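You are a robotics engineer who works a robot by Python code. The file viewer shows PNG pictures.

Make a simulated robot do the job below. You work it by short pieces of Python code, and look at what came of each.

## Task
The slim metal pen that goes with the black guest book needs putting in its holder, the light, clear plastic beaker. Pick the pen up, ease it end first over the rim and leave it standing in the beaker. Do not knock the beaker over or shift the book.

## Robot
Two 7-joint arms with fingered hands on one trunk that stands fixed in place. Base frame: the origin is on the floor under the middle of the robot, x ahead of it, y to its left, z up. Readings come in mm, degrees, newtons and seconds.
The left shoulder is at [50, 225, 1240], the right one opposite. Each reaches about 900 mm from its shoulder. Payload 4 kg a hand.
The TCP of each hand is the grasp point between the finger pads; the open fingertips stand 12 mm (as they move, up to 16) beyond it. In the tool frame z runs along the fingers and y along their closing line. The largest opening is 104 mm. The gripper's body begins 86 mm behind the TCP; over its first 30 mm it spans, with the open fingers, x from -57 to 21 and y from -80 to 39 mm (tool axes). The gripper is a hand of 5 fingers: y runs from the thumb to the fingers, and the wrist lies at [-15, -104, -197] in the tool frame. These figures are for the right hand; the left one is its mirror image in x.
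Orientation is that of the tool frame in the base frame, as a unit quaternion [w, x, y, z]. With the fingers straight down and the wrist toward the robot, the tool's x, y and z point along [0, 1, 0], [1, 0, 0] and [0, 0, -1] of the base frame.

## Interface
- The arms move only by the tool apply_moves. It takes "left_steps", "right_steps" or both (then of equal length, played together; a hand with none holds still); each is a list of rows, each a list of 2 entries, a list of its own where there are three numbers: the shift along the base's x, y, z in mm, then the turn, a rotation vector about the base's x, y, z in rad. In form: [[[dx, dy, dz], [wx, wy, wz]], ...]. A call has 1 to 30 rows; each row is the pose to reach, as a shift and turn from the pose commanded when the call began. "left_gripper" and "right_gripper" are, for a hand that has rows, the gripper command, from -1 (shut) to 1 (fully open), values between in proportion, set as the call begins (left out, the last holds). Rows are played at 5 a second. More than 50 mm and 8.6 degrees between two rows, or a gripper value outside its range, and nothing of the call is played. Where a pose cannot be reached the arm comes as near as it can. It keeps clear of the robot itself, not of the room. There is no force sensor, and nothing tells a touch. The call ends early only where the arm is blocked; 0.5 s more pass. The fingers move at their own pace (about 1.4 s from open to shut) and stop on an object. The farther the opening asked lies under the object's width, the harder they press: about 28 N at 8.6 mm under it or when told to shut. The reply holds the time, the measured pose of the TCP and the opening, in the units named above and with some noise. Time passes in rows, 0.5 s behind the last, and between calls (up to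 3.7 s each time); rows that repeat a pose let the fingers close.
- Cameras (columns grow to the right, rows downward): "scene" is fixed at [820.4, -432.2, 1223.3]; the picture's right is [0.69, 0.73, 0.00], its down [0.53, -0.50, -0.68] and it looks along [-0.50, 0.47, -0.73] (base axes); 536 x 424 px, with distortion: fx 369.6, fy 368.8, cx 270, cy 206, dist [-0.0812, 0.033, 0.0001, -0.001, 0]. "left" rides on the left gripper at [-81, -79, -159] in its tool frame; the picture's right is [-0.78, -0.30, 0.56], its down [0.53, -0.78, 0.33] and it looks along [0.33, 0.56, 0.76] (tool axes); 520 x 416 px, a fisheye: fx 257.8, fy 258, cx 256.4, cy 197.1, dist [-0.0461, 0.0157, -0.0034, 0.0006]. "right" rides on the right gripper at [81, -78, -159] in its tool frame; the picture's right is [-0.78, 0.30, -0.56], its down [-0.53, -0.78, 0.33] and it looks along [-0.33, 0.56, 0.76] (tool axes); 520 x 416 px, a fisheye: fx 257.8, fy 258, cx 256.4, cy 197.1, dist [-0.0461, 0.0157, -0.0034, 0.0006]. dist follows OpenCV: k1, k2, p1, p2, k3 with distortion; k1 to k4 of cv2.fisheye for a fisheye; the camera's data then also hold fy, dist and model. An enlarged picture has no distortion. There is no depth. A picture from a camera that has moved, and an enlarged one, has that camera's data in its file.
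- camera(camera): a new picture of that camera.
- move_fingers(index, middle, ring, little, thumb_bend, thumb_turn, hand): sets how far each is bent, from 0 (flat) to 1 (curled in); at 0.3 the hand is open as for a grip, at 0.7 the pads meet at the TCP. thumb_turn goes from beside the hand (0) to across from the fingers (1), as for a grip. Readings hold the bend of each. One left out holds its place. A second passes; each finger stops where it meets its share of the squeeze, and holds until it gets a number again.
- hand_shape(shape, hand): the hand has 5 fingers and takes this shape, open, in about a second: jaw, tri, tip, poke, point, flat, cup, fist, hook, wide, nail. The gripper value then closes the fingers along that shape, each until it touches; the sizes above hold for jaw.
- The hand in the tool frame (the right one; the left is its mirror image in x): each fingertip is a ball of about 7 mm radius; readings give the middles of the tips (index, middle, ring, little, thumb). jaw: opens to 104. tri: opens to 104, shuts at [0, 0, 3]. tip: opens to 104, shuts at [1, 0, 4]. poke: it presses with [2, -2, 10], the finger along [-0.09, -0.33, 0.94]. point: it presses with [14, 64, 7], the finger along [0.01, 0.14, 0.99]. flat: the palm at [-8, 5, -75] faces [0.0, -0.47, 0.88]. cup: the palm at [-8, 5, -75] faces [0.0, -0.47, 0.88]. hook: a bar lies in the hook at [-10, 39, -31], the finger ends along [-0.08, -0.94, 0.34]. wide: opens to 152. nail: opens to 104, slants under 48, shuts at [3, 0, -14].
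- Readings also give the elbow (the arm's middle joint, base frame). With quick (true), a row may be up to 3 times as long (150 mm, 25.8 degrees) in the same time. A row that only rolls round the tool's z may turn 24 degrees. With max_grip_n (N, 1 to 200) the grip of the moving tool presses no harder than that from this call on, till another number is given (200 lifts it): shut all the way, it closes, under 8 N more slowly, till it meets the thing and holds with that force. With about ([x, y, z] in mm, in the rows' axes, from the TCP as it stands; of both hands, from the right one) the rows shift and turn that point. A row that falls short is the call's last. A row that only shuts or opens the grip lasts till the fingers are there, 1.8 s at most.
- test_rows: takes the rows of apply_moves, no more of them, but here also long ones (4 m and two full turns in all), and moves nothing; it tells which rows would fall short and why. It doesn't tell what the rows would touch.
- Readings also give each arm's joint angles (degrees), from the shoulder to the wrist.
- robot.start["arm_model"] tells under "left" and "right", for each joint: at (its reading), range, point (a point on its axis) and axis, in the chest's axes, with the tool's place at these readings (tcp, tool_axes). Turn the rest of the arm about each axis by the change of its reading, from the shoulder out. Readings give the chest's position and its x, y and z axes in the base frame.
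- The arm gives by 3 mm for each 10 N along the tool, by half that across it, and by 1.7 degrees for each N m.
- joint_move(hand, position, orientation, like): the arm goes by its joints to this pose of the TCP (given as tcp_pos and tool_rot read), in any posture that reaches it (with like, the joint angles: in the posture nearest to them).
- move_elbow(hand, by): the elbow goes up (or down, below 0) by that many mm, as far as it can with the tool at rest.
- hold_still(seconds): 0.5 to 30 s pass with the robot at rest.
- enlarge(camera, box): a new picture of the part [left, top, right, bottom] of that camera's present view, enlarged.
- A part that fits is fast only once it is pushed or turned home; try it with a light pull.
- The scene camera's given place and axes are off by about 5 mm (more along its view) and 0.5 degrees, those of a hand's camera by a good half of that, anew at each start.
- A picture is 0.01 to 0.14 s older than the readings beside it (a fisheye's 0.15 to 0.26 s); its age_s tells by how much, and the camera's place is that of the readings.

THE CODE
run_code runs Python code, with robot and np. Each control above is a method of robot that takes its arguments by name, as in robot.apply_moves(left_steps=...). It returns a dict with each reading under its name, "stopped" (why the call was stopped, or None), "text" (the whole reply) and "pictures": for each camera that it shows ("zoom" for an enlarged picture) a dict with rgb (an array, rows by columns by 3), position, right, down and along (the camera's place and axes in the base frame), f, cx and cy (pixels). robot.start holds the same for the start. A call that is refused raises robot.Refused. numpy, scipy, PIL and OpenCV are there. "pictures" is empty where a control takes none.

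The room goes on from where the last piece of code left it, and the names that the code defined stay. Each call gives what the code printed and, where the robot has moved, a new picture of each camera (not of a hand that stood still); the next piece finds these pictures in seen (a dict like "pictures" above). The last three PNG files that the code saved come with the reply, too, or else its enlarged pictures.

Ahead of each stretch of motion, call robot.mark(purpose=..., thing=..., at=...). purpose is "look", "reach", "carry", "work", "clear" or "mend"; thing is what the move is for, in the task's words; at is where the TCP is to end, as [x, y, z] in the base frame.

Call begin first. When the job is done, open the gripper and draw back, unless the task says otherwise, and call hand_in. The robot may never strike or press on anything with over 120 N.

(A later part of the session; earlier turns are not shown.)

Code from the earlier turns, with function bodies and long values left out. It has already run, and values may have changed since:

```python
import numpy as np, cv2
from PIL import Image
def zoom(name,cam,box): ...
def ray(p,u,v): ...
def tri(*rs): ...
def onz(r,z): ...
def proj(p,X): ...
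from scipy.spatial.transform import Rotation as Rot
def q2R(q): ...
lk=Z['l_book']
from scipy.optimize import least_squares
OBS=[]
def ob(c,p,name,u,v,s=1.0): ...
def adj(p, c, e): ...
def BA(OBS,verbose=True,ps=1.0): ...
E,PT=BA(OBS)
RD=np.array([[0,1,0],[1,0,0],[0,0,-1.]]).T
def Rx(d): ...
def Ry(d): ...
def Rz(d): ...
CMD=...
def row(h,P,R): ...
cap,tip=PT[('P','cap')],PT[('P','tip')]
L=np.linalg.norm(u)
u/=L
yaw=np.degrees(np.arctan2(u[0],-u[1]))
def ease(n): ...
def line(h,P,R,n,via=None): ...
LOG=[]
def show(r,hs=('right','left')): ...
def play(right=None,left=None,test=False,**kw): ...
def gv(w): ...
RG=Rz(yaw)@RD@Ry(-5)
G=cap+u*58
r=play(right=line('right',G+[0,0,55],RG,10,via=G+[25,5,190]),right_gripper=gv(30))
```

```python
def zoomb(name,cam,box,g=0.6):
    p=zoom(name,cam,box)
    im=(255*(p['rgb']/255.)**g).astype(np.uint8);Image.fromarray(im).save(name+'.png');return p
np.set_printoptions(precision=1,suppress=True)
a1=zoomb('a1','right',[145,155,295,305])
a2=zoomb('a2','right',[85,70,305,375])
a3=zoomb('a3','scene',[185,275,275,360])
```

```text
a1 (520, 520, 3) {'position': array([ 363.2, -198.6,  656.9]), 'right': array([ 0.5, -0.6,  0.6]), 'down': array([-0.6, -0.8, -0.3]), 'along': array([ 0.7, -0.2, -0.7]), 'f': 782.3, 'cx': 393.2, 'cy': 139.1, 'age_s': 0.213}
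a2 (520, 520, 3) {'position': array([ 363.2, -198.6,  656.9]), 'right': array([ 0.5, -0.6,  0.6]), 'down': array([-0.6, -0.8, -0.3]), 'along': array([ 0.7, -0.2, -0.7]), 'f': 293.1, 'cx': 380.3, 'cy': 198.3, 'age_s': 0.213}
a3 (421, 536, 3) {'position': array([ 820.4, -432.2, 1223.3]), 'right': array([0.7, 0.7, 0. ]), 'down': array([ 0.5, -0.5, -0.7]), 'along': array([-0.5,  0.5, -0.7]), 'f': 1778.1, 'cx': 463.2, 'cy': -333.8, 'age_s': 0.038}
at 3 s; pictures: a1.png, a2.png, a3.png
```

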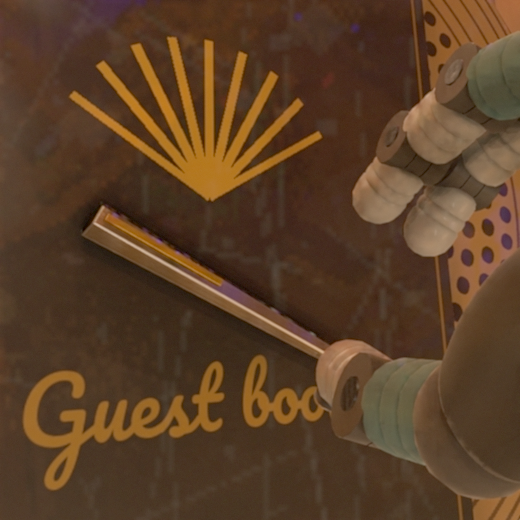

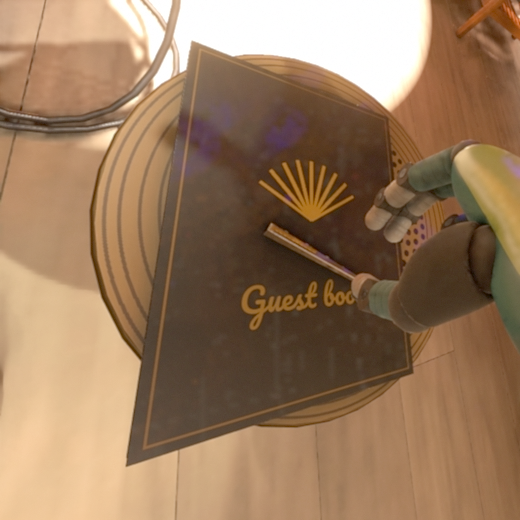

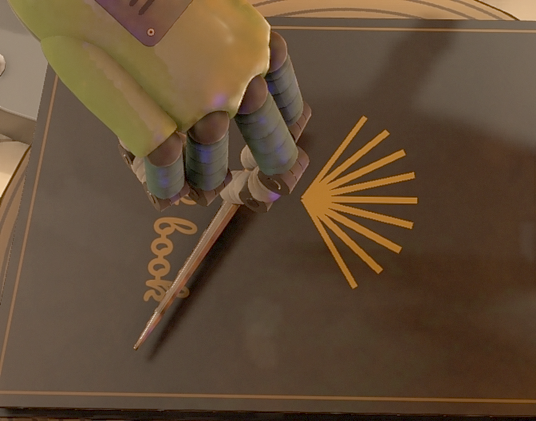

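```python
def Rc(p):
    M=np.array([p['right'],p['down'],p['along']]).T;U,_,Vt=np.linalg.svd(M);return U@Vt
MOUNT={'right':(np.array([81,-78.3,-159.]),RD.T@Rc(robot.start['pictures']['right'])),'left':(np.array([-81,-78.8,-159.]),RD.T@Rc(robot.start['pictures']['left']))}
def toolpose(p,h):
    t,Rm=MOUNT[h];R=Rc(p)@Rm.T;return np.array(p['position'])-R@t,R
Pa,Ra=toolpose(a1,'right');print(Pa,np.degrees(Rot.from_matrix(Ra@RG.T).as_rotvec()),CMD['right'][0])
tips=np.array(LOG[-1]['right_fingertips'])
for i in (0,1,4): print(i,proj(a1,Pa+Ra@tips[i]),proj(adj(a1,'r',E['r']),Pa+Ra@tips[i]))
for n in ['fan','fan1','fan9']: print(n,proj(adj(a1,'r',E['r']),PT[('K',n)]))
print(proj(adj(a1,'r',E['r']),cap),proj(adj(a1,'r',E['r']),tip))
def crop(p,box,k,name,marks=(),g=0.6):
    im=(255*(p['rgb']/255.)**g).astype(np.uint8)
    x0,y0,x1,y1=box
    im=cv2.resize(im[y0:y1,x0:x1],None,fx=k,fy=k,interpolation=cv2.INTER_CUBIC)
    for m in marks:
        c=(int(round((m[0]-x0+.5)*k)),int(round((m[1]-y0+.5)*k)))
        cv2.drawMarker(im,c,(0,255,0),cv2.MARKER_CROSS,9,1)
        if len(m)>2: cv2.circle(im,c,int(m[2]*k),(0,255,255),1)
    Image.fromarray(im).save(name+'.png')
mk=[]
for i in (0,1,4):
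    X=Pa+Ra@tips[i];q=adj(a1,'r',E['r']);mk.append((*proj(q,X),7*a1['f']/((X-q['position'])@q['along'])))
crop(a1,(280,130,520,450),3,'c1',mk)
```

```text
[ 466.8 -262.9  504.9] [ 0.1  0.3 -0.2] [ 467.2 -261.8  505. ]
0 [373.  194.2] [383.9 185.5]
1 [425.7 227.8] [436.7 219.3]
4 [345.9 373.9] [358.8 364.9]
fan [217.  189.3]
fan1 [76.9 81.1]
fan9 [326.8 124.3]
[ 98.4 200.9] [432.9 399.8]
at 3 s; pictures: c1.png
```

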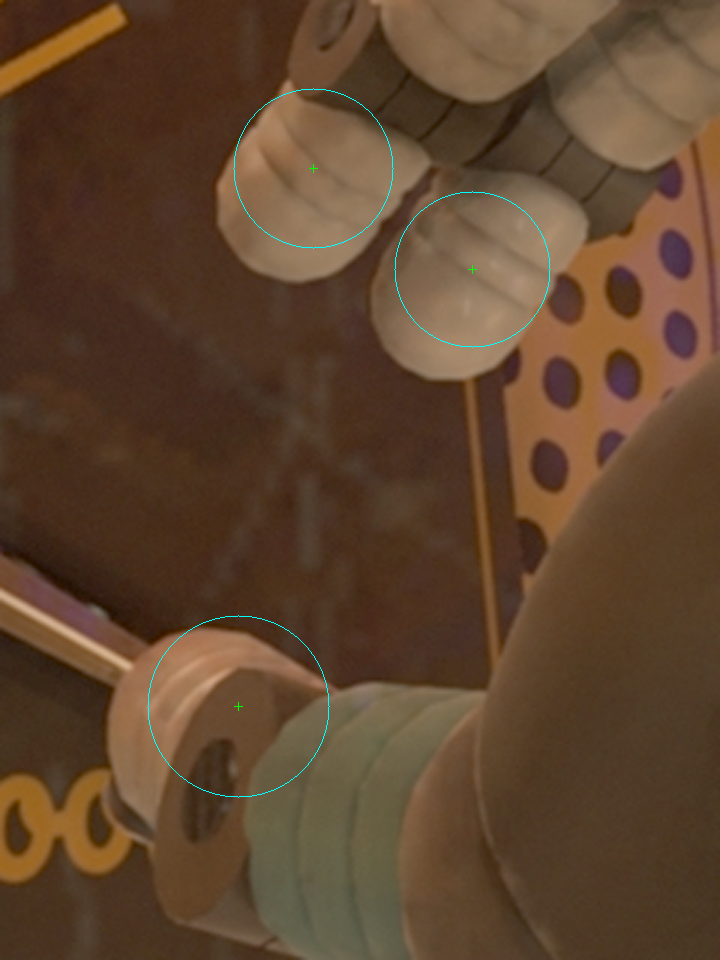

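```python
FIX={}
def BA(OBS,verbose=True,ps=1.0):
    names=sorted({o[2] for o in OBS if o[2][0] in 'KP'})
    x0=list(np.zeros(18))+[240,50,3,138,145,0,440]
    idx={}
    for n in names:
        oo=[o for o in OBS if o[2]==n]
        X=tri(*[ray(o[1],o[3],o[4]) for o in oo])[0] if len(oo)>1 else onz(ray(oo[0][1],oo[0][3],oo[0][4]),440)
        idx[n]=len(x0);x0+=list(X[:2] if n[0]=='K' else X)
    # per-view pose noise for hand cameras
    vk=lambda o:(o[0],)+tuple(np.round(o[1]['position']/4))
    views=sorted({vk(o) for o in OBS if o[0]!='s'});vi={}
    for v in views: vi[v]=len(x0);x0+=[0]*6
    def pt(x,n):
        if n[0]=='F':return FIX[n]
        if n[0]=='B':a=np.radians(n[1]+x[20]);return np.array([x[18]*np.cos(a),x[18]*np.sin(a),x[19]])
        if n[0]=='S':a=np.radians(n[1]+x[23]);return np.array([x[21]*np.cos(a),x[21]*np.sin(a),x[22]])
        if n[0]=='K':return np.array([x[idx[n]],x[idx[n]+1],x[24]])
        return x[idx[n]:idx[n]+3]
    ci={'s':0,'r':6,'l':12}
    def f(x):
        r=[]
        for o in OBS:
            c,p,n,u,v,s=o
            e=x[ci[c]:ci[c]+6]
            if c!='s' and n[0]!='F': e=e+x[vi[vk(o)]:vi[vk(o)]+6]
            r+=list((proj(adj(p,c,e),pt(x,n))-[u,v])/(s*ps))
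        r+=list(x[0:3]/[4,4,7])+list(x[3:6]/np.radians(.45))
        for k in (6,12): r+=list(x[k:k+3]/2.5)+list(x[k+3:k+6]/np.radians(.3))
        for k in vi.values(): r+=list(x[k:k+3]/.5)+list(x[k+3:k+6]/np.radians(.1))
        return np.array(r)
    s=least_squares(f,np.array(x0,float),x_scale='jac')
    x=s.x;C=np.linalg.inv(s.jac.T@s.jac);sd=np.sqrt(np.diag(C))
    if verbose:
        print('cost',s.cost,'n',len(s.fun),len(x))
        for c in ci: print(c,x[ci[c]:ci[c]+3],np.degrees(x[ci[c]+3:ci[c]+6]).round(2).tolist())
        print(x[18:25],sd[18:25])
        for n in names: print(n,pt(x,n),sd[idx[n]:idx[n]+(2 if n[0]=='K' else 3)])
        print('big',[(o[0],o[2],s.fun[2*i:2*i+2].round(1).tolist()) for i,o in enumerate(OBS) if np.abs(s.fun[2*i:2*i+2]).max()>1.5])
    return {c:x[ci[c]:ci[c]+6] for c in ci},{n:pt(x,n) for n in names}
for i,uv,s in [(0,(378.8,196.8),2),(1,(429.8,229.8),2),(4,(345.5,370),3.5)]:
    FIX[('F','a%d'%i)]=Pa+Ra@tips[i];ob('r',a1,('F','a%d'%i),*uv,s)
ob('r',a1,('K','fan'),210.5,201,1.5);ob('r',a1,('K','fan1'),72,94);ob('r',a1,('K','fan9'),320,134.5)
ob('r',a2,('K','c1'),145,447.5);ob('r',a2,('K','c2'),408,369)
ob('r',a1,('P','cap'),93,219.5,2)
ob('r',a2,('K','c3'),199.5,50.5);ob('l',lk,('K','c3'),119.5,364)
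ob('r',a2,('K','c4'),387,120);ob('l',lk,('K','c4'),144,141)
E,PT=BA(OBS)
```

```text
cost 18.82020018641963 n 150 72
s [-1.1  2.  -6.1] [-0.12, -0.41, -0.38]
r [-0.9  0.7  1.1] [0.22, -0.0, 0.24]
l [-4.8 -1.   0.3] [0.04, -0.23, -0.02]
[244.7  49.3   3.5 143.1 140.4  -0.2 434. ] [0.8 4.1 0.2 0.5 3.6 0.2 1.8]
('K', 'c1') [ 328.2 -256.1  434. ] [1.  0.8]
('K', 'c2') [ 463.5 -385.2  434. ] [1.2 1.1]
('K', 'c3') [505.6 -70.3 434. ] [1.3 0.9]
('K', 'c4') [ 643.2 -198.9  434. ] [1.7 1.1]
('K', 'fan') [ 484.5 -228.6  434. ] [1.1 0.8]
('K', 'fan1') [ 472.3 -177.9  434. ] [1.1 0.7]
('K', 'fan9') [ 534.9 -237.8  434. ] [1.2 0.9]
('P', 'bot') [512.4 268.8 447.6] [1.7 2.2 4.3]
('P', 'cap') [ 450.3 -209.1  439. ] [1.2 0.8 2.2]
('P', 'rim') [512.1 269.  535. ] [1.6 2.2 3.9]
('P', 'tc') [559.3 282.5 447.1] [1.7 2.1 3.8]
('P', 'tip') [ 492.5 -330.1  440.9] [1.3 1.1 2.8]
big [('r', ('F', 'a4'), [1.4, 1.7]), ('r', ('K', 'c4'), [-1.7, -0.2])]
at 3 s; pictures: none, as the robot has not moved
```

```python
cap,tip=PT[('P','cap')].copy(),PT[('P','tip')].copy()
u=tip-cap;L=np.linalg.norm(u);u[2]=0;u/=np.linalg.norm(u);yaw=np.degrees(np.arctan2(u[0],-u[1]));print(L,yaw)
zb=434
def grasp(s,roll,dy,pitch,zb=zb,w=10):
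    R=Rz(yaw-dy)@RD@Ry(-roll)@Rx(-pitch)
    t=np.array([[8.8,w/2+7.5,3.9],[-9.2,w/2+7.5,3.9],[0,-w/2-8,2.5]])@R.T
    mid=(t[0]+t[1])/4+t[2]/2
    P=cap+u*s-mid;P[2]=zb+7-t[:,2].min()
    return P,R,t[:,2]-t[:,2].min()
print((RD@Rx(-5))[:,1])
for s in (50,55):
  for roll in (3,6,9):
    for dy in (0,5):
      for pitch in (0,5):
        P,R,hh=grasp(s,roll,dy,pitch)
        print(s,roll,dy,pitch,P,hh,round(np.linalg.norm(P+R@[-15,-104,-197]-[50,-225,1240]),1))
```

```text
128.11835979829456 19.202329947899035
[1.  0.  0.1]
50 3 0 0 [ 466.9 -256.   445.4] [0.  0.9 1.9] 681.2
50 3 0 5 [ 466.7 -256.1  444.6] [0.4 1.3 0. ] 683.8
50 3 5 0 [ 467.  -256.   445.4] [0.  0.9 1.9] 678.9
50 3 5 5 [ 466.7 -256.1  444.6] [0.4 1.3 0. ] 681.3
50 6 0 0 [ 466.9 -255.8  445.8] [0.  1.9 2.3] 678.2
50 6 0 5 [ 466.6 -255.9  444.7] [0.  1.9 0.1] 681.3
50 6 5 0 [ 466.9 -255.8  445.8] [0.  1.9 2.3] 676.5
50 6 5 5 [ 466.6 -255.9  444.7] [0.  1.9 0.1] 679.2
50 9 0 0 [ 466.8 -255.7  446.2] [0.  2.8 2.8] 675.9
50 9 0 5 [ 466.6 -255.8  445.1] [0.  2.8 0.6] 679.0
50 9 5 0 [ 466.9 -255.7  446.2] [0.  2.8 2.8] 674.8
50 9 5 5 [ 466.6 -255.7  445.1] [0.  2.8 0.6] 677.5
55 3 0 0 [ 468.6 -260.7  445.4] [0.  0.9 1.9] 682.4
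55 3 0 5 [ 468.3 -260.8  444.6] [0.4 1.3 0. ] 685.1
55 3 5 0 [ 468.6 -260.7  445.4] [0.  0.9 1.9] 680.2
55 3 5 5 [ 468.3 -260.8  444.6] [0.4 1.3 0. ] 682.5
55 6 0 0 [ 468.5 -260.5  445.8] [0.  1.9 2.3] 679.4
55 6 0 5 [ 468.3 -260.6  444.7] [0.  1.9 0.1] 682.5
55 6 5 0 [ 468.6 -260.6  445.8] [0.  1.9 2.3] 677.7
55 6 5 5 [ 468.3 -260.6  444.7] [0.  1.9 0.1] 680.3
55 9 0 0 [ 468.5 -260.4  446.2] [0.  2.8 2.8] 677.1
55 9 0 5 [ 468.2 -260.5  445.1] [0.  2.8 0.6] 680.2
55 9 5 0 [ 468.5 -260.4  446.2] [0.  2.8 2.8] 675.8
55 9 5 5 [ 468.3 -260.5  445.1] [0.  2.8 0.6] 678.5
at 3 s; pictures: none, as the robot has not moved
```

```python
PG,RG,hh=grasp(54,6,3,1)
print(PG,hh,np.linalg.norm(PG+RG@[-15,-104,-197]-[50,-225,1240]))
play(right=[(PG+[0,0,9],RG),(PG,RG),(PG-[0,0,2],RG)],test=True)
robot.mark(purpose='reach',thing='slim metal pen',at=[float(a) for a in PG])
r=play(right=line('right',PG+[0,0,9],RG,6),right_gripper=gv(23))
b1=zoomb('b1','right',[135,150,305,320])
b3=zoomb('b3','scene',[190,280,265,355])
```

```text
[ 468.2 -259.6  445.6] [0.  1.9 1.9] 678.4610441348731
every row is in reach
right fingertips at the last pose, as now bent (base frame): [[487.0, -246.0, 439.0], [492.0, -263.0, 441.0], [466.0, -281.0, 501.0], [467.0, -291.0, 509.0], [446.0, -267.0, 440.0]]
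t 5.1 stopped None
right tcp [468.8, -259.8, 454.1] err [ 0.6 -0.2 -0.5] rot err [ 0.3 -0.1 -0.1] w 22.2
  tips [[9.5, 18.7, 5.0], [-8.8, 18.5, 3.4], [-25.1, -7.4, -56.1], [-37.3, -8.0, -61.7], [-0.6, -18.6, 2.9]] bend [0.61, 0.62, 0.95, 0.96, 0.62, 1.0]
  q [18.6, 15.0, -45.6, 27.9, 37.4, 0.4, -6.3] elbow [168.4, -302.1, 923.6]
b1 (520, 520, 3) {'position': array([ 364.4, -190.1,  605.1]), 'right': array([ 0.5, -0.6,  0.6]), 'down': array([-0.6, -0.8, -0.3]), 'along': array([ 0.7, -0.2, -0.7]), 'f': 666.0, 'cx': 380.1, 'cy': 134.9, 'age_s': 0.216}
b3 (421, 536, 3) {'position': array([ 820.4, -432.2, 1223.3]), 'right': array([0.7, 0.7, 0. ]), 'down': array([ 0.5, -0.5, -0.7]), 'along': array([-0.5,  0.5, -0.7]), 'f': 2013.1, 'cx': 502.5, 'cy': -405.1, 'age_s': 0.041}
at 5 s; pictures: scene, right, b1.png, b3.png
```

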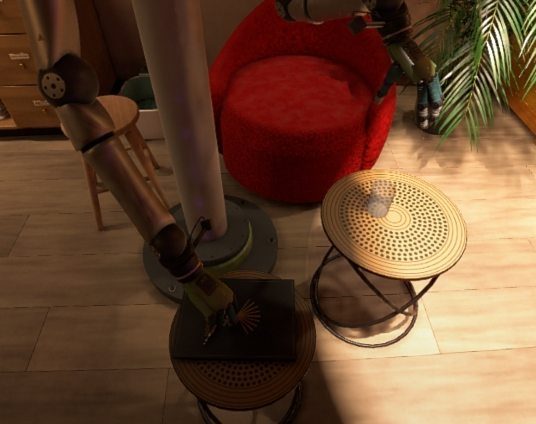

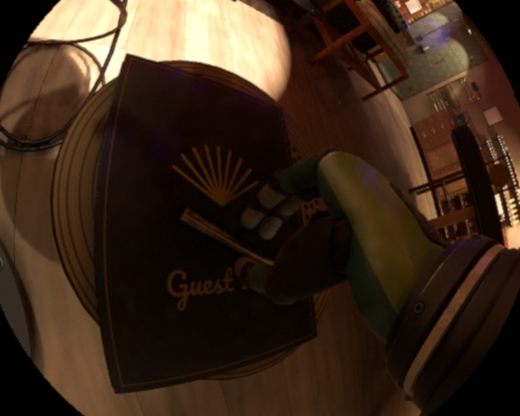

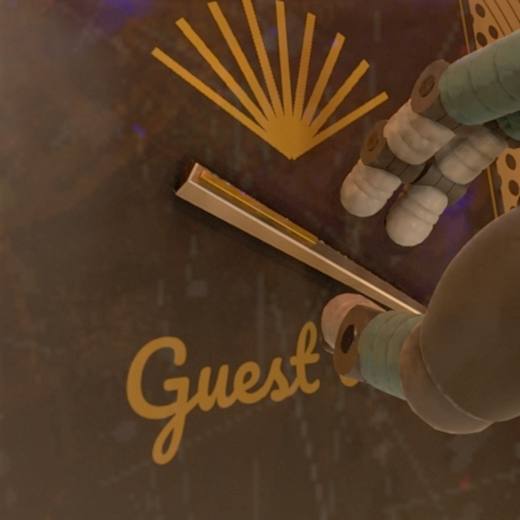

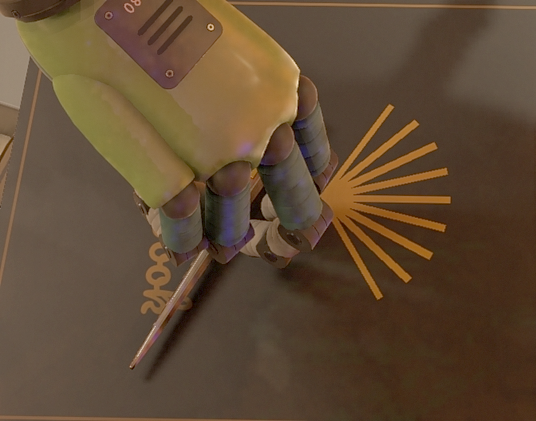

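```python
b2=zoomb('b2','right',[100,40,330,400])
Pb,Rb=toolpose(b1,'right');print(Pb,np.degrees(Rot.from_matrix(Rb@RG.T).as_rotvec()),CMD['right'][0])
q=adj(b1,'r',E['r'])
mk=[proj(q,PT[('K',n)]) for n in ['fan','fan1','fan9']]+[proj(q,cap+u*s) for s in (0,20,40,60,80)]
tipsb=np.array([[9,18.6,4.1],[-9,18.6,3.8],[-0.2,-19.3,2.6]])
for t,rr in zip(tipsb,(7,7,8)):
    X=Pb+Rb@t;mk.append((*proj(q,X),rr*q['f']/((X-q['position'])@q['along'])))
print(mk)
crop(b1,(130,20,450,380),3,'c1',mk)
```

```text
b2 (520, 520, 3) {'position': array([ 364.4, -190.1,  605.1]), 'right': array([ 0.5, -0.6,  0.6]), 'down': array([-0.6, -0.8, -0.3]), 'along': array([ 0.7, -0.2, -0.7]), 'f': 238.7, 'cx': 333.6, 'cy': 206.0, 'age_s': 0.216}
[ 469.1 -259.8  456.3] [ 0.5  0.  -0.2] [ 468.2 -259.6  454.6]
[array([291.4, 164.5]), array([152.8,  58.2]), array([384. ,  99.2]), array([183.5, 183.6]), array([244.9, 218.4]), array([300.7, 250. ]), array([351.8, 279. ]), array([398.8, 305.6]), (np.float64(361.3902835698521), np.float64(192.437400218476), np.float64(23.203029388669425)), (np.float64(407.539552476922), np.float64(221.40841216606339), np.float64(22.553629555279525)), (np.float64(348.08983299100095), np.float64(322.50569246637565), np.float64(29.324289263379534))]
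at 5 s; pictures: b2.png, c1.png
```

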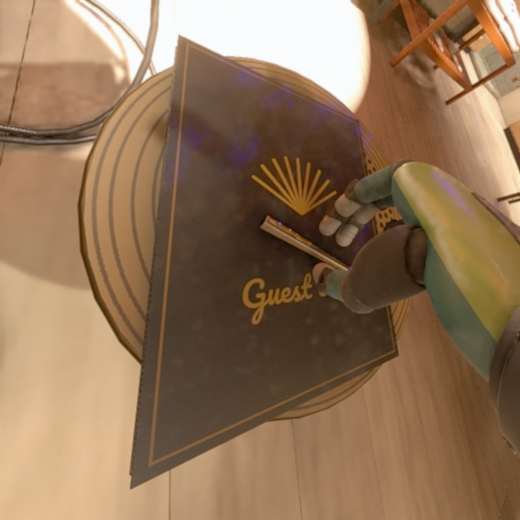

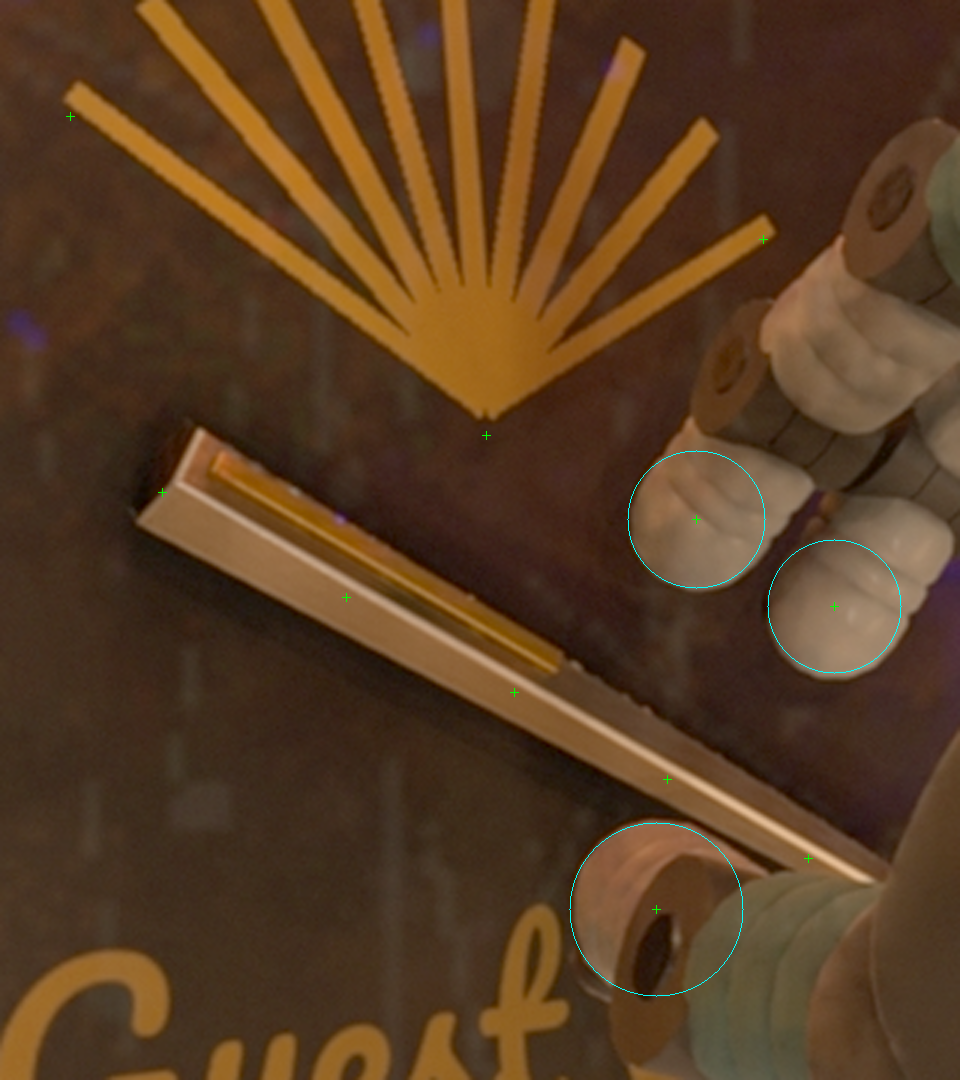

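```python
def avgpose(h,n=8):
    Ps=[];Rs=[]
    for i in range(n):
        r=robot.camera(camera=h);p=r['pictures'][h]
        P,R=toolpose(p,h);Ps.append(P);Rs.append(R)
        print(P,np.degrees(Rot.from_matrix(R@CMD[h][1].T).as_rotvec()).round(2).tolist(),r.get(h+'_tcp_pos'),r.get('time_s'))
    return np.mean(Ps,0),Rot.from_matrix(Rs).mean().as_matrix()
Pm,Rm_=avgpose('right',5)
print(r['text'])
```

```text
[ 469.1 -259.8  456.3] [0.45, 0.0, -0.17] None None
[ 469.1 -259.8  456.3] [0.45, 0.0, -0.17] None None
[ 469.1 -259.8  456.3] [0.45, 0.0, -0.17] None None
[ 469.1 -259.8  456.3] [0.45, 0.0, -0.17] None None
[ 469.1 -259.8  456.3] [0.45, 0.0, -0.17] None None
time_s: 5.1
left_tcp_pos: [523.4, 211.0, 809.8]
left_tool_rot: [0.0, 0.706, 0.708, 0.0]
left_gripper_width: 103.6
left_shape: jaw
left_bend: [0.3, 0.3, 0.3, 0.3, 0.3, 0.97]
left_fingertips: [[-6.5, 57.7, 3.3], [11.3, 58.9, 4.0], [28.4, 60.4, 0.1], [43.2, 56.9, -18.9], [0.2, -59.0, 1.9]]
left_joint angles: [7.6, 13.0, -10.4, 106.9, 6.1, -75.6, 14.0]
left_elbow: [112.7, 300.6, 902.4]
right_tcp_pos: [468.8, -259.8, 454.1]
right_tool_rot: [0.046, 0.6, 0.798, -0.022]
right_gripper_width: 22.2
right_shape: tri
right_bend: [0.61, 0.62, 0.95, 0.96, 0.62, 1.0]
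right_fingertips: [[9.5, 18.7, 5.0], [-8.8, 18.5, 3.4], [-25.1, -7.4, -56.1], [-37.3, -8.0, -61.7], [-0.6, -18.6, 2.9]]
right_joint angles: [18.6, 15.0, -45.6, 27.9, 37.4, 0.4, -6.3]
right_elbow: [168.4, -302.1, 923.6]
right joints allow a turn about the tool's z of: [0.0, 0.0]
chest position: [0.9, 0.1, 1240.1]
chest axes: [[1.0, 0.0, 0.0001], [0.0, 1.0, 0.0], [-0.0001, 0.0, 1.0]]
at 5 s; pictures: none, as the robot has not moved
```

```python
def repose(p,h,P,R):
    t,Rm=MOUNT[h];q=dict(p);q['position']=P+R@t;q['right'],q['down'],q['along']=(R@Rm).T;return q
def bestpose(p,h,rd,cmd):
    P1,R1=toolpose(p,h)
    P=(P1+np.array(rd[h+'_tcp_pos'])+cmd[0])/3
    R=Rot.from_matrix([R1,q2R(rd[h+'_tool_rot']),cmd[1]]).mean().as_matrix()
    return P,R
cmdA=(G+[0,0,55],Rz(18.759938497386592)@RD@Ry(-5))
PA,RA=bestpose(a1,'right',LOG[0],cmdA);PB,RB=bestpose(b1,'right',LOG[1],CMD['right'])
print(PA,PB)
A1,A2=repose(a1,'right',PA,RA),repose(a2,'right',PA,RA)
B1,B2=repose(b1,'right',PB,RB),repose(b2,'right',PB,RB)
OBS=[(o[0],A1 if o[1] is a1 else A2 if o[1] is a2 else o[1])+o[2:] for o in OBS]
for i in (0,1,4): FIX[('F','a%d'%i)]=PA+RA@tips[i]
cc=lambda x,y:(130+x/3-.5,20+y/3-.5)
for i,uv in enumerate([cc(697,521),cc(836,611),cc(657,907)]):
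    FIX[('F','b%d'%i)]=PB+RB@tipsb[i];ob('r',B1,('F','b%d'%i),*uv,2)
ob('r',B1,('K','fan'),*cc(486,417),1.5);ob('r',B1,('K','fan1'),*cc(71,90));ob('r',B1,('K','fan9'),*cc(771,223))
ob('r',B1,('P','cap'),*cc(169,473),2)
ob('r',B2,('K','c1'),149.5,466);ob('r',B2,('K','c2'),394.5,351);ob('r',B2,('K','c3'),187,43.5);ob('r',B2,('K','c4'),358.5,124)
ob('r',B1,('K','G'),162.5,463,1.5);ob('r',A1,('K','G'),52.5,489,1.5)
E,PT=BA(OBS)
cap,tip=PT[('P','cap')].copy(),PT[('P','tip')].copy()
print('cap in tool',RB.T@(cap-PB),'tip',RB.T@(tip-PB))
print('tips base',PB+tipsb@RB.T)
```

```text
[ 467.  -262.3  505.3] [ 468.7 -259.7  455. ]
cost 28.00956903444036 n 182 80
s [-0.5  2.  -4.5] [-0.02, -0.47, -0.45]
r [-0.5  0.8  1.1] [0.28, -0.14, 0.16]
l [-5.  -1.2  0.1] [-0.06, -0.2, -0.02]
[244.   53.    3.6 142.7 143.7  -0.1 435.6] [0.8 3.6 0.1 0.5 3.2 0.1 1.4]
('K', 'G') [ 398.8 -254.1  435.6] [0.9 0.7]
('K', 'c1') [ 328.  -255.2  435.6] [0.9 0.7]
('K', 'c2') [ 463.1 -383.8  435.6] [1. 1.]
('K', 'c3') [504.8 -69.7 435.6] [1.1 0.8]
('K', 'c4') [ 642.2 -198.2  435.6] [1.5 1. ]
('K', 'fan') [ 483.8 -227.5  435.6] [1.  0.7]
('K', 'fan1') [ 471.6 -177.1  435.6] [1.  0.6]
('K', 'fan9') [ 534.1 -236.7  435.6] [1.1 0.7]
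('P', 'bot') [511.1 268.2 450.2] [1.5 2.1 4.1]
('P', 'cap') [ 449.7 -208.4  441. ] [1.  0.7 1.8]
('P', 'rim') [510.9 268.3 537.3] [1.5 2.1 3.7]
('P', 'tc') [557.8 281.9 449.7] [1.6 1.9 3.6]
('P', 'tip') [ 492.  -328.7  442.4] [1.2 1.  2.5]
big [('r', ('F', 'a4'), [1.4, 1.7]), ('l', ('K', 'c4'), [0.5, -1.6]), ('r', ('K', 'c4'), [-1.4, -1.7])]
cap in tool [55.7 -4.1  8.3] tip [-71.1   2.8  19.9]
tips base [[ 484.3 -246.3  450.4]
 [ 489.2 -263.5  452.5]
 [ 450.3 -265.6  452. ]]
at 5 s; pictures: none, as the robot has not moved
```

```python
PG2=CMD['right'][0]+[0,0,-8.6]-RG[:,1]*0.9*[1,1,0]
robot.mark(purpose='reach',thing='slim metal pen',at=[float(a) for a in PG2])
r=play(right=line('right',PG2,RG,3))
r=play(right=[(PG2,RG)],right_gripper=-1,max_grip_n=7)
c1=zoomb('c1','right',[165,170,305,310])
```

```text
t 6.1 stopped None
right tcp [467.7, -260.4, 446.5] err [ 0.4 -0.5  0.5] rot err [ 0.3 -0.1 -0.1] w 22.6
  tips [[9.5, 18.7, 5.0], [-8.8, 18.5, 3.4], [-25.1, -7.4, -56.1], [-37.3, -8.0, -61.7], [-0.6, -18.6, 2.9]] bend [0.61, 0.62, 0.95, 0.96, 0.62, 1.0]
  q [22.8, 13.2, -59.3, 19.3, 40.8, 5.9, 2.7] elbow [191.7, -286.1, 925.4]
t 6.8 stopped None
right tcp [468.2, -260.4, 446.8] err [ 0.9 -0.5  0.8] rot err [ 0.3 -0.1 -0.1] w 8.7
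  tips [[9.3, 12.0, 3.9], [-7.9, 10.5, 4.5], [-25.1, -7.4, -56.1], [-37.3, -8.0, -61.7], [0.4, -13.7, 3.0]] bend [0.66, 0.67, 0.95, 0.96, 0.66, 1.0]
  q [22.8, 13.3, -59.2, 19.4, 40.8, 5.9, 2.7] elbow [191.5, -289.5, 926.2]
c1 (520, 520, 3) {'position': array([ 362.6, -190.7,  595.6]), 'right': array([ 0.5, -0.6,  0.6]), 'down': array([-0.6, -0.8, -0.3]), 'along': array([ 0.7, -0.2, -0.7]), 'f': 850.9, 'cx': 344.0, 'cy': 94.6, 'age_s': 0.212}
at 7 s; pictures: scene, right, c1.png
```

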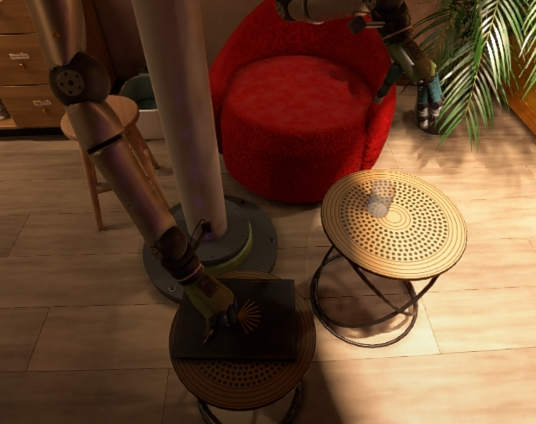

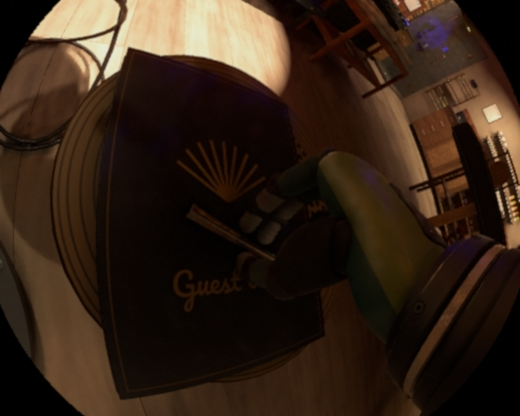

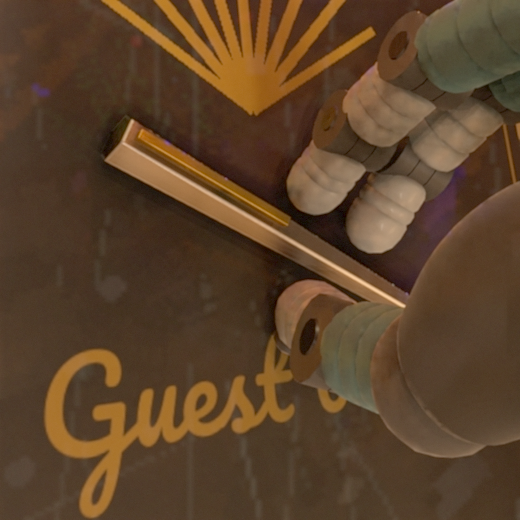

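```python
r=robot.camera(camera='right');print(r['text'])
c1=zoomb('c1','right',[165,170,305,310])
```

```text
taken
c1 (520, 520, 3) {'position': array([ 362.6, -190.7,  595.6]), 'right': array([ 0.5, -0.6,  0.6]), 'down': array([-0.6, -0.8, -0.3]), 'along': array([ 0.7, -0.2, -0.7]), 'f': 850.9, 'cx': 344.0, 'cy': 94.6, 'age_s': 0.212}
at 7 s; pictures: c1.png
```

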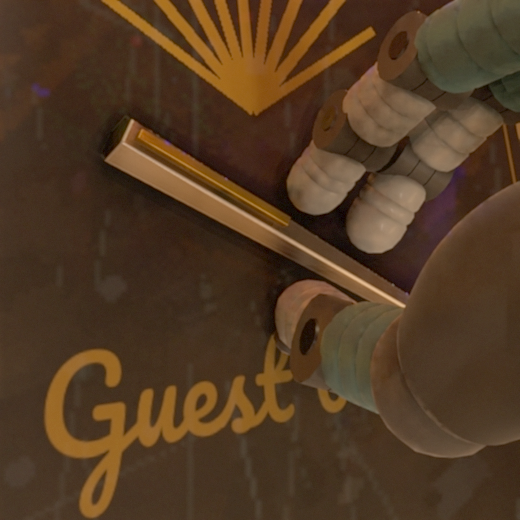

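```python
r=robot.hold_still(seconds=0.5);show(r,['right'])
c1=zoomb('c1','right',[165,170,305,310])
```

```text
t 7.3 stopped None
right tcp [468.0, -260.5, 446.8] err [ 0.7 -0.6  0.8] rot err [ 0.3 -0.1 -0.1] w 5.1
  tips [[9.0, 9.3, 3.7], [-8.3, 8.5, 3.9], [-25.1, -7.4, -56.1], [-37.3, -8.0, -61.7], [0.4, -13.7, 3.0]] bend [0.68, 0.68, 0.95, 0.96, 0.67, 1.0]
  q [22.8, 13.3, -59.2, 19.5, 40.8, 5.8, 2.7] elbow [191.5, -289.5, 926.2]
c1 (520, 520, 3) {'position': array([ 362.4, -190.9,  595.7]), 'right': array([ 0.5, -0.6,  0.6]), 'down': array([-0.6, -0.8, -0.3]), 'along': array([ 0.7, -0.2, -0.7]), 'f': 850.9, 'cx': 344.0, 'cy': 94.6, 'age_s': 0.223}
at 7 s; pictures: scene, right, c1.png
```

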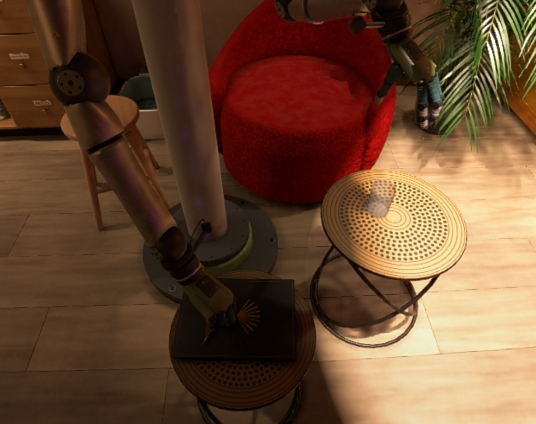

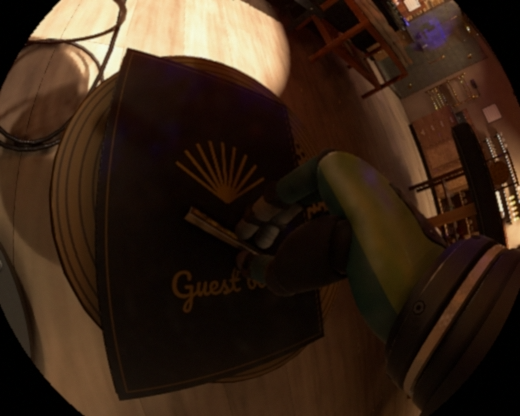

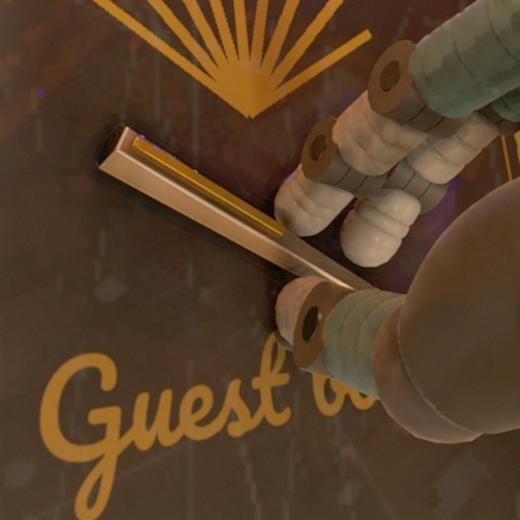

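```python
PL=PG2+[0,0,40]
robot.mark(purpose='carry',thing='slim metal pen',at=[float(a) for a in PL])
r=play(right=[(PG2+[0,0,z],RG) for z in (3,9,18,30,40)])
d1=zoomb('d1','right',[165,170,305,310])
d3=zoomb('d3','scene',[185,265,265,350])
```

```text
t 8.7 stopped None
right tcp [468.0, -260.0, 486.9] err [ 0.7 -0.1  0.9] rot err [ 0.3  0.1 -0.1] w 5.6
  tips [[9.0, 9.3, 3.7], [-9.3, 7.9, 3.4], [-24.8, -4.7, -64.5], [-37.1, -5.9, -70.7], [-1.7, -11.4, 2.0]] bend [0.68, 0.7, 1.0, 1.0, 0.67, 1.0]
  q [9.1, 15.6, -25.1, 45.8, 25.8, -11.8, -12.1] elbow [121.1, -309.8, 910.9]
d1 (520, 520, 3) {'position': array([ 361.6, -189.6,  634.8]), 'right': array([ 0.5, -0.6,  0.6]), 'down': array([-0.6, -0.8, -0.3]), 'along': array([ 0.7, -0.2, -0.7]), 'f': 850.9, 'cx': 344.0, 'cy': 94.6, 'age_s': 0.209}
d3 (421, 536, 3) {'position': array([ 820.4, -432.2, 1223.3]), 'right': array([0.7, 0.7, 0. ]), 'down': array([ 0.5, -0.5, -0.7]), 'along': array([-0.5,  0.5, -0.7]), 'f': 1783.4, 'cx': 488.0, 'cy': -285.9, 'age_s': 0.033}
at 9 s; pictures: scene, right, d1.png, d3.png
```

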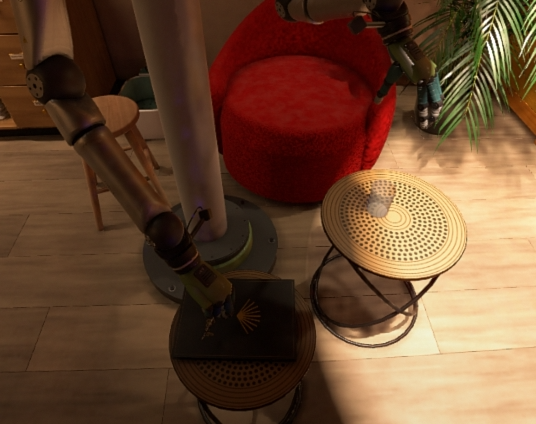

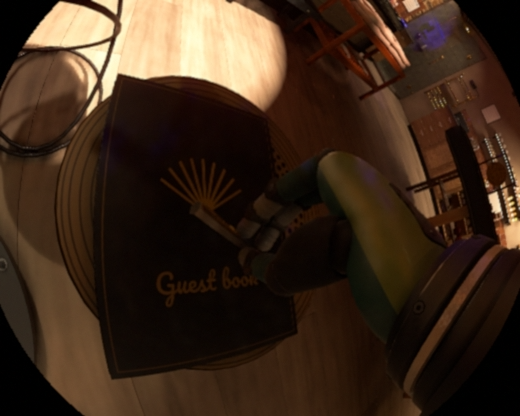

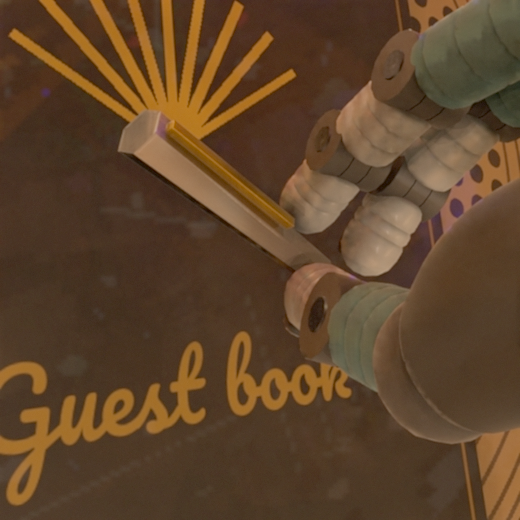

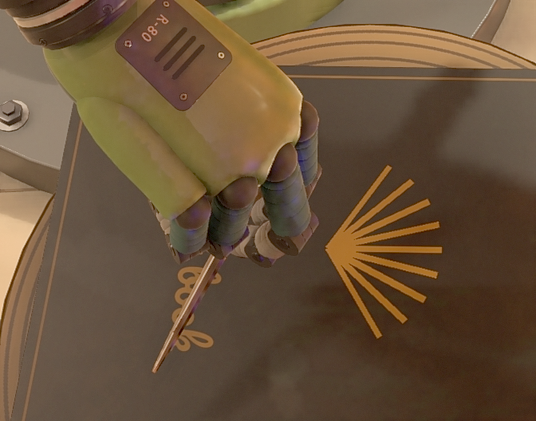

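```python
PD,RDd=bestpose(d1,'right',LOG[-1],CMD['right'])
def penline(obsA,obsB):
    # each: (adjusted picture, uv1, uv2) -> 3D line by plane intersection
    ns=[];cs=[]
    for p,a,b in (obsA,obsB):
        o,da=ray(p,*a);_,db=ray(p,*b);n=np.cross(da,db);n/=np.linalg.norm(n);ns.append(n);cs.append(n@o)
    d=np.cross(*ns);print('plane angle',np.degrees(np.arcsin(np.linalg.norm(d))));d/=np.linalg.norm(d)
    x=np.linalg.solve(np.array([ns[0],ns[1],d]),np.array([cs[0],cs[1],0]))
    return x,d
def online(line_,r):
    x,d=line_;o,e=r
    t=np.linalg.lstsq(np.array([d,-e]).T,o-x,rcond=None)[0];return x+d*t[0]
D1=adj(repose(d1,'right',PD,RDd),'r',E['r']);D3=adj(d3,'s',E['s'])
ln=penline((D1,(138,131),(310,258)),(D3,(154,372),(215,258)))
cp=online(ln,ray(D1,138,131));tp=online(ln,ray(D3,154,372))
print(cp,tp,np.linalg.norm(cp-tp));print(RDd.T@(cp-PD),RDd.T@(tp-PD))
d4=zoomb('d4','right',[180,190,280,275])
d5=zoomb('d5','scene',[195,300,245,345])
```

```text
plane angle 48.52963021160367
[ 445.  -208.5  494.6] [ 490.1 -326.1  464.4] 129.57508140626354
[ 54.3  -6.8 -14. ] [-67.5   3.1  28.9]
d4 (520, 520, 3) {'position': array([ 361.6, -189.6,  634.8]), 'right': array([ 0.5, -0.6,  0.6]), 'down': array([-0.6, -0.8, -0.3]), 'along': array([ 0.7, -0.2, -0.7]), 'f': 1258.2, 'cx': 400.0, 'cy': 73.8, 'age_s': 0.209}
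d5 (421, 536, 3) {'position': array([ 820.4, -432.2, 1223.3]), 'right': array([0.7, 0.7, 0. ]), 'down': array([ 0.5, -0.5, -0.7]), 'along': array([-0.5,  0.5, -0.7]), 'f': 3348.9, 'cx': 725.5, 'cy': -858.2, 'age_s': 0.033}
at 9 s; pictures: d4.png, d5.png
```

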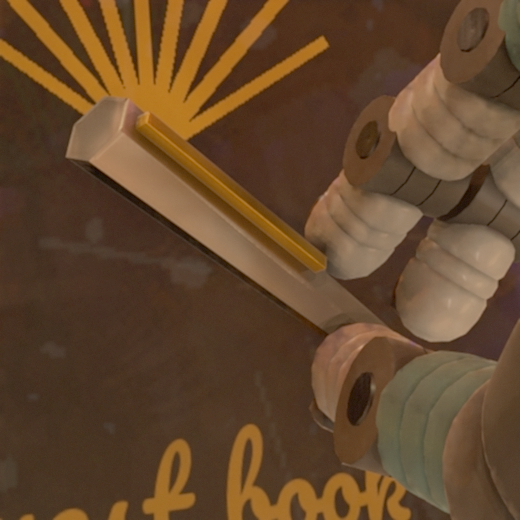

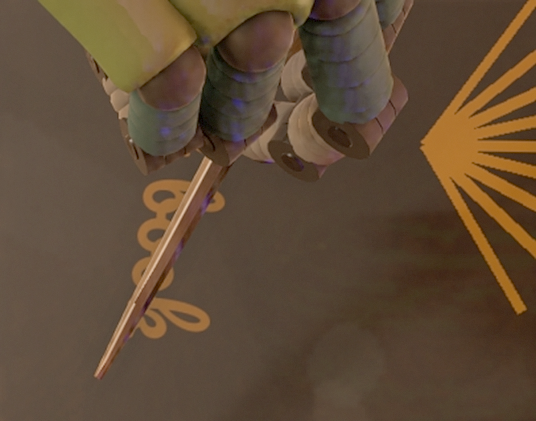

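```python
robot.mark(purpose='reach',thing='slim metal pen (hand-over to the left hand)',at=[440.,-150.,640.])
r=robot.hand_shape(shape='tri',hand='left');show(r)
e4=zoomb('e4','right',[180,190,280,275])
e5=zoomb('e5','scene',[195,300,245,345])
```

```text
t 9.6 stopped None
right tcp [467.9, -259.7, 486.6] err [0.6 0.2 0.6] rot err [ 0.2 -0.  -0.1] w 5.6
  tips [[9.0, 9.3, 3.7], [-9.3, 7.9, 3.4], [-24.8, -4.7, -64.5], [-37.1, -5.9, -70.7], [-1.7, -11.4, 2.0]] bend [0.68, 0.7, 1.0, 1.0, 0.67, 1.0]
  q [9.2, 15.6, -25.2, 45.7, 25.9, -11.7, -12.1] elbow [121.1, -309.8, 910.9]
left tcp [523.4, 211.1, 809.8] err [-0.6  0.   0.2] rot err [0.  0.  0.2] w 102.0
  tips [[-9.3, 57.6, 3.0], [9.1, 60.1, 4.3], [25.2, -6.2, -49.7], [37.5, -8.6, -55.1], [0.2, -59.0, 1.9]] bend [0.31, 0.3, 0.92, 0.92, 0.3, 0.97]
  q [7.6, 13.0, -10.4, 106.9, 6.1, -75.6, 14.0] elbow [116.5, 299.0, 906.4]
e4 (520, 520, 3) {'position': array([ 361.5, -189.4,  634.5]), 'right': array([ 0.5, -0.6,  0.6]), 'down': array([-0.6, -0.8, -0.3]), 'along': array([ 0.7, -0.2, -0.7]), 'f': 1258.2, 'cx': 400.0, 'cy': 73.8, 'age_s': 0.21}
e5 (421, 536, 3) {'position': array([ 820.4, -432.2, 1223.3]), 'right': array([0.7, 0.7, 0. ]), 'down': array([ 0.5, -0.5, -0.7]), 'along': array([-0.5,  0.5, -0.7]), 'f': 3348.9, 'cx': 725.5, 'cy': -858.2, 'age_s': 0.034}
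at 10 s; pictures: scene, e4.png, e5.png
```

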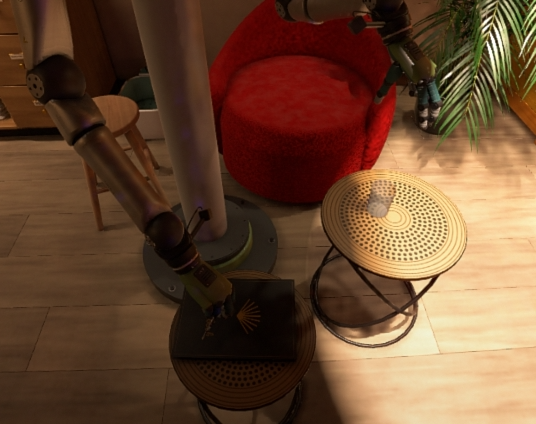

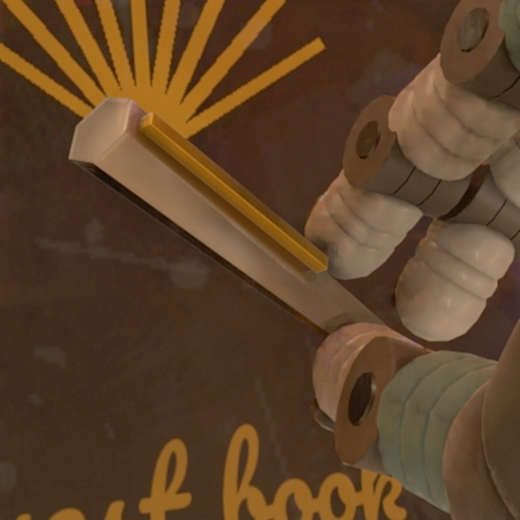

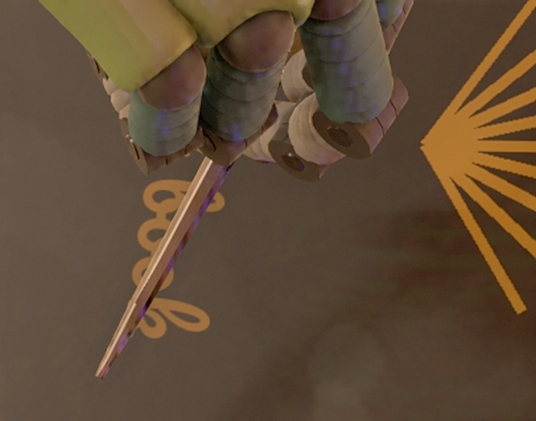

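```python
C_R=np.array([54.3,-6.0,-14.0]);a_R=np.array([121.8,-9.9,-42.9]);a_R/=np.linalg.norm(a_R)
def leftpose(PR,RR,C_R,a_R,phi=40,back=0,s=13):
    a=RR@a_R;C=PR+RR@C_R
    y=RR[:,1]-a*(a@RR[:,1]);y/=np.linalg.norm(y)
    n=RR[:,2]-a*(a@RR[:,2])-y*(y@RR[:,2]);n/=np.linalg.norm(n)
    yl=np.cos(np.radians(phi))*y+np.sin(np.radians(phi))*n;zl=-a
    RL=np.array([np.cross(yl,zl),yl,zl]).T
    return C-a*s-RL@np.array([0,2.5,3.5])+a*back,RL
PH=np.array([475.,-185,610]);RH=Rz(12)@Rx(27)@RD
PLs,RL=leftpose(PH,RH,C_R,a_R,back=45);PLg,_=leftpose(PH,RH,C_R,a_R)
print(PLs,PLg,RL.round(2).tolist(),np.degrees(np.linalg.norm(Rot.from_matrix(RL@RD.T).as_rotvec())))
print('wrist',np.linalg.norm(PLg+RL@[15,-104,-197]-[50,225,1240]),np.linalg.norm(PH+RH@[-15,-104,-197]-[50,-225,1240]))
print('cams',np.linalg.norm(PLg+RL@MOUNT['left'][0]-PH-RH@MOUNT['right'][0]))
n=14
rr=line('right',PH,RH,n);ll=line('left',PLs,RL,n,via=PLs+(-RL[:,2])*150+[40,60,-10])
print(np.linalg.norm(np.diff([x[0] for x in ll],axis=0),axis=1))
_=play(right=rr+[(PH,RH)],left=ll+[(PLg,RL)],test=True)
```

```text
[ 451.1 -123.5  673.8] [ 460.9 -153.   641.3] [[-0.74, 0.64, 0.22], [0.38, 0.65, -0.66], [-0.56, -0.4, -0.72]] 68.27571264774078
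wrist 600.0469913076338 581.6484043410778
cams 91.47698714797039
[17.4 23.7 29.  33.2 36.  37.4 37.3 35.7 32.8 28.5 23.2 17.  10.2]
every row is in reach
left fingertips at the last pose, as now bent (base frame): [[506.0, -120.0, 621.0], [493.0, -114.0, 610.0], [427.0, -115.0, 666.0], [417.0, -108.0, 663.0], [424.0, -193.0, 663.0]]
right fingertips at the last pose, as now bent (base frame): [[482.0, -174.0, 610.0], [484.0, -190.0, 603.0], [481.0, -237.0, 656.0], [482.0, -250.0, 655.0], [464.0, -188.0, 608.0]]
at 10 s; pictures: scene
```

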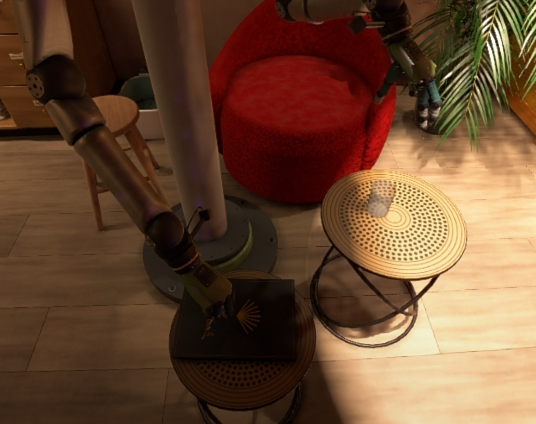

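```python
robot.mark(purpose='carry',thing='slim metal pen (hand-over to the left hand)',at=[float(a) for a in PH])
r=play(right=rr,left=ll,left_gripper=gv(26))
f1=zoomb('f1','right',[130,130,300,300])
f2=zoomb('f2','left',[200,170,350,320])
f3=zoomb('f3','scene',[195,205,305,315])
```

```text
t 12.9 stopped None
right tcp [474.6, -185.4, 609.9] err [-0.4 -0.4 -0.1] rot err [-0.1  0.2  0.2] w 3.8
  tips [[9.6, 7.7, 3.8], [-9.3, 7.9, 3.4], [-25.3, -4.7, -65.8], [-37.2, -6.0, -71.0], [0.2, -10.6, 2.8]] bend [0.68, 0.7, 1.0, 1.0, 0.68, 1.0]
  q [7.6, 27.2, -29.0, 69.4, 69.5, -31.2, -15.4] elbow [108.3, -375.1, 930.4]
left tcp [452.1, -122.8, 673.3] err [ 1.   0.7 -0.5] rot err [ 0.1 -0.   0.1] w 26.4
  tips [[-9.5, 19.9, 4.4], [9.3, 20.8, 4.4], [25.6, -6.7, -55.1], [36.0, -8.5, -61.4], [0.1, -21.2, 2.9]] bend [0.6, 0.6, 0.95, 0.96, 0.6, 1.0]
  q [9.3, -2.7, -50.6, 77.0, -18.6, -58.2, 123.4] elbow [118.0, 191.6, 900.1]
f1 (520, 520, 3) {'position': array([ 398. , -203. ,  788.3]), 'right': array([ 0.5, -0.9,  0.1]), 'down': array([-0.7, -0.5, -0.5]), 'along': array([ 0.5,  0.2, -0.8]), 'f': 677.3, 'cx': 394.9, 'cy': 199.7, 'age_s': 0.215}
f2 (520, 520, 3) {'position': array([ 427.3, -100.6,  865.5]), 'right': array([ 0.5, -0.9,  0.2]), 'down': array([-0.8, -0.5, -0.2]), 'along': array([ 0.3, -0. , -1. ]), 'f': 779.9, 'cx': 190.6, 'cy': 87.1, 'age_s': 0.224}
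f3 (421, 536, 3) {'position': array([ 820.4, -432.2, 1223.3]), 'right': array([0.7, 0.7, 0. ]), 'down': array([ 0.5, -0.5, -0.7]), 'along': array([-0.5,  0.5, -0.7]), 'f': 1398.5, 'cx': 344.2, 'cy': 3.9, 'age_s': 0.04}
at 13 s; pictures: scene, right, left, f1.png, f2.png, f3.png
```

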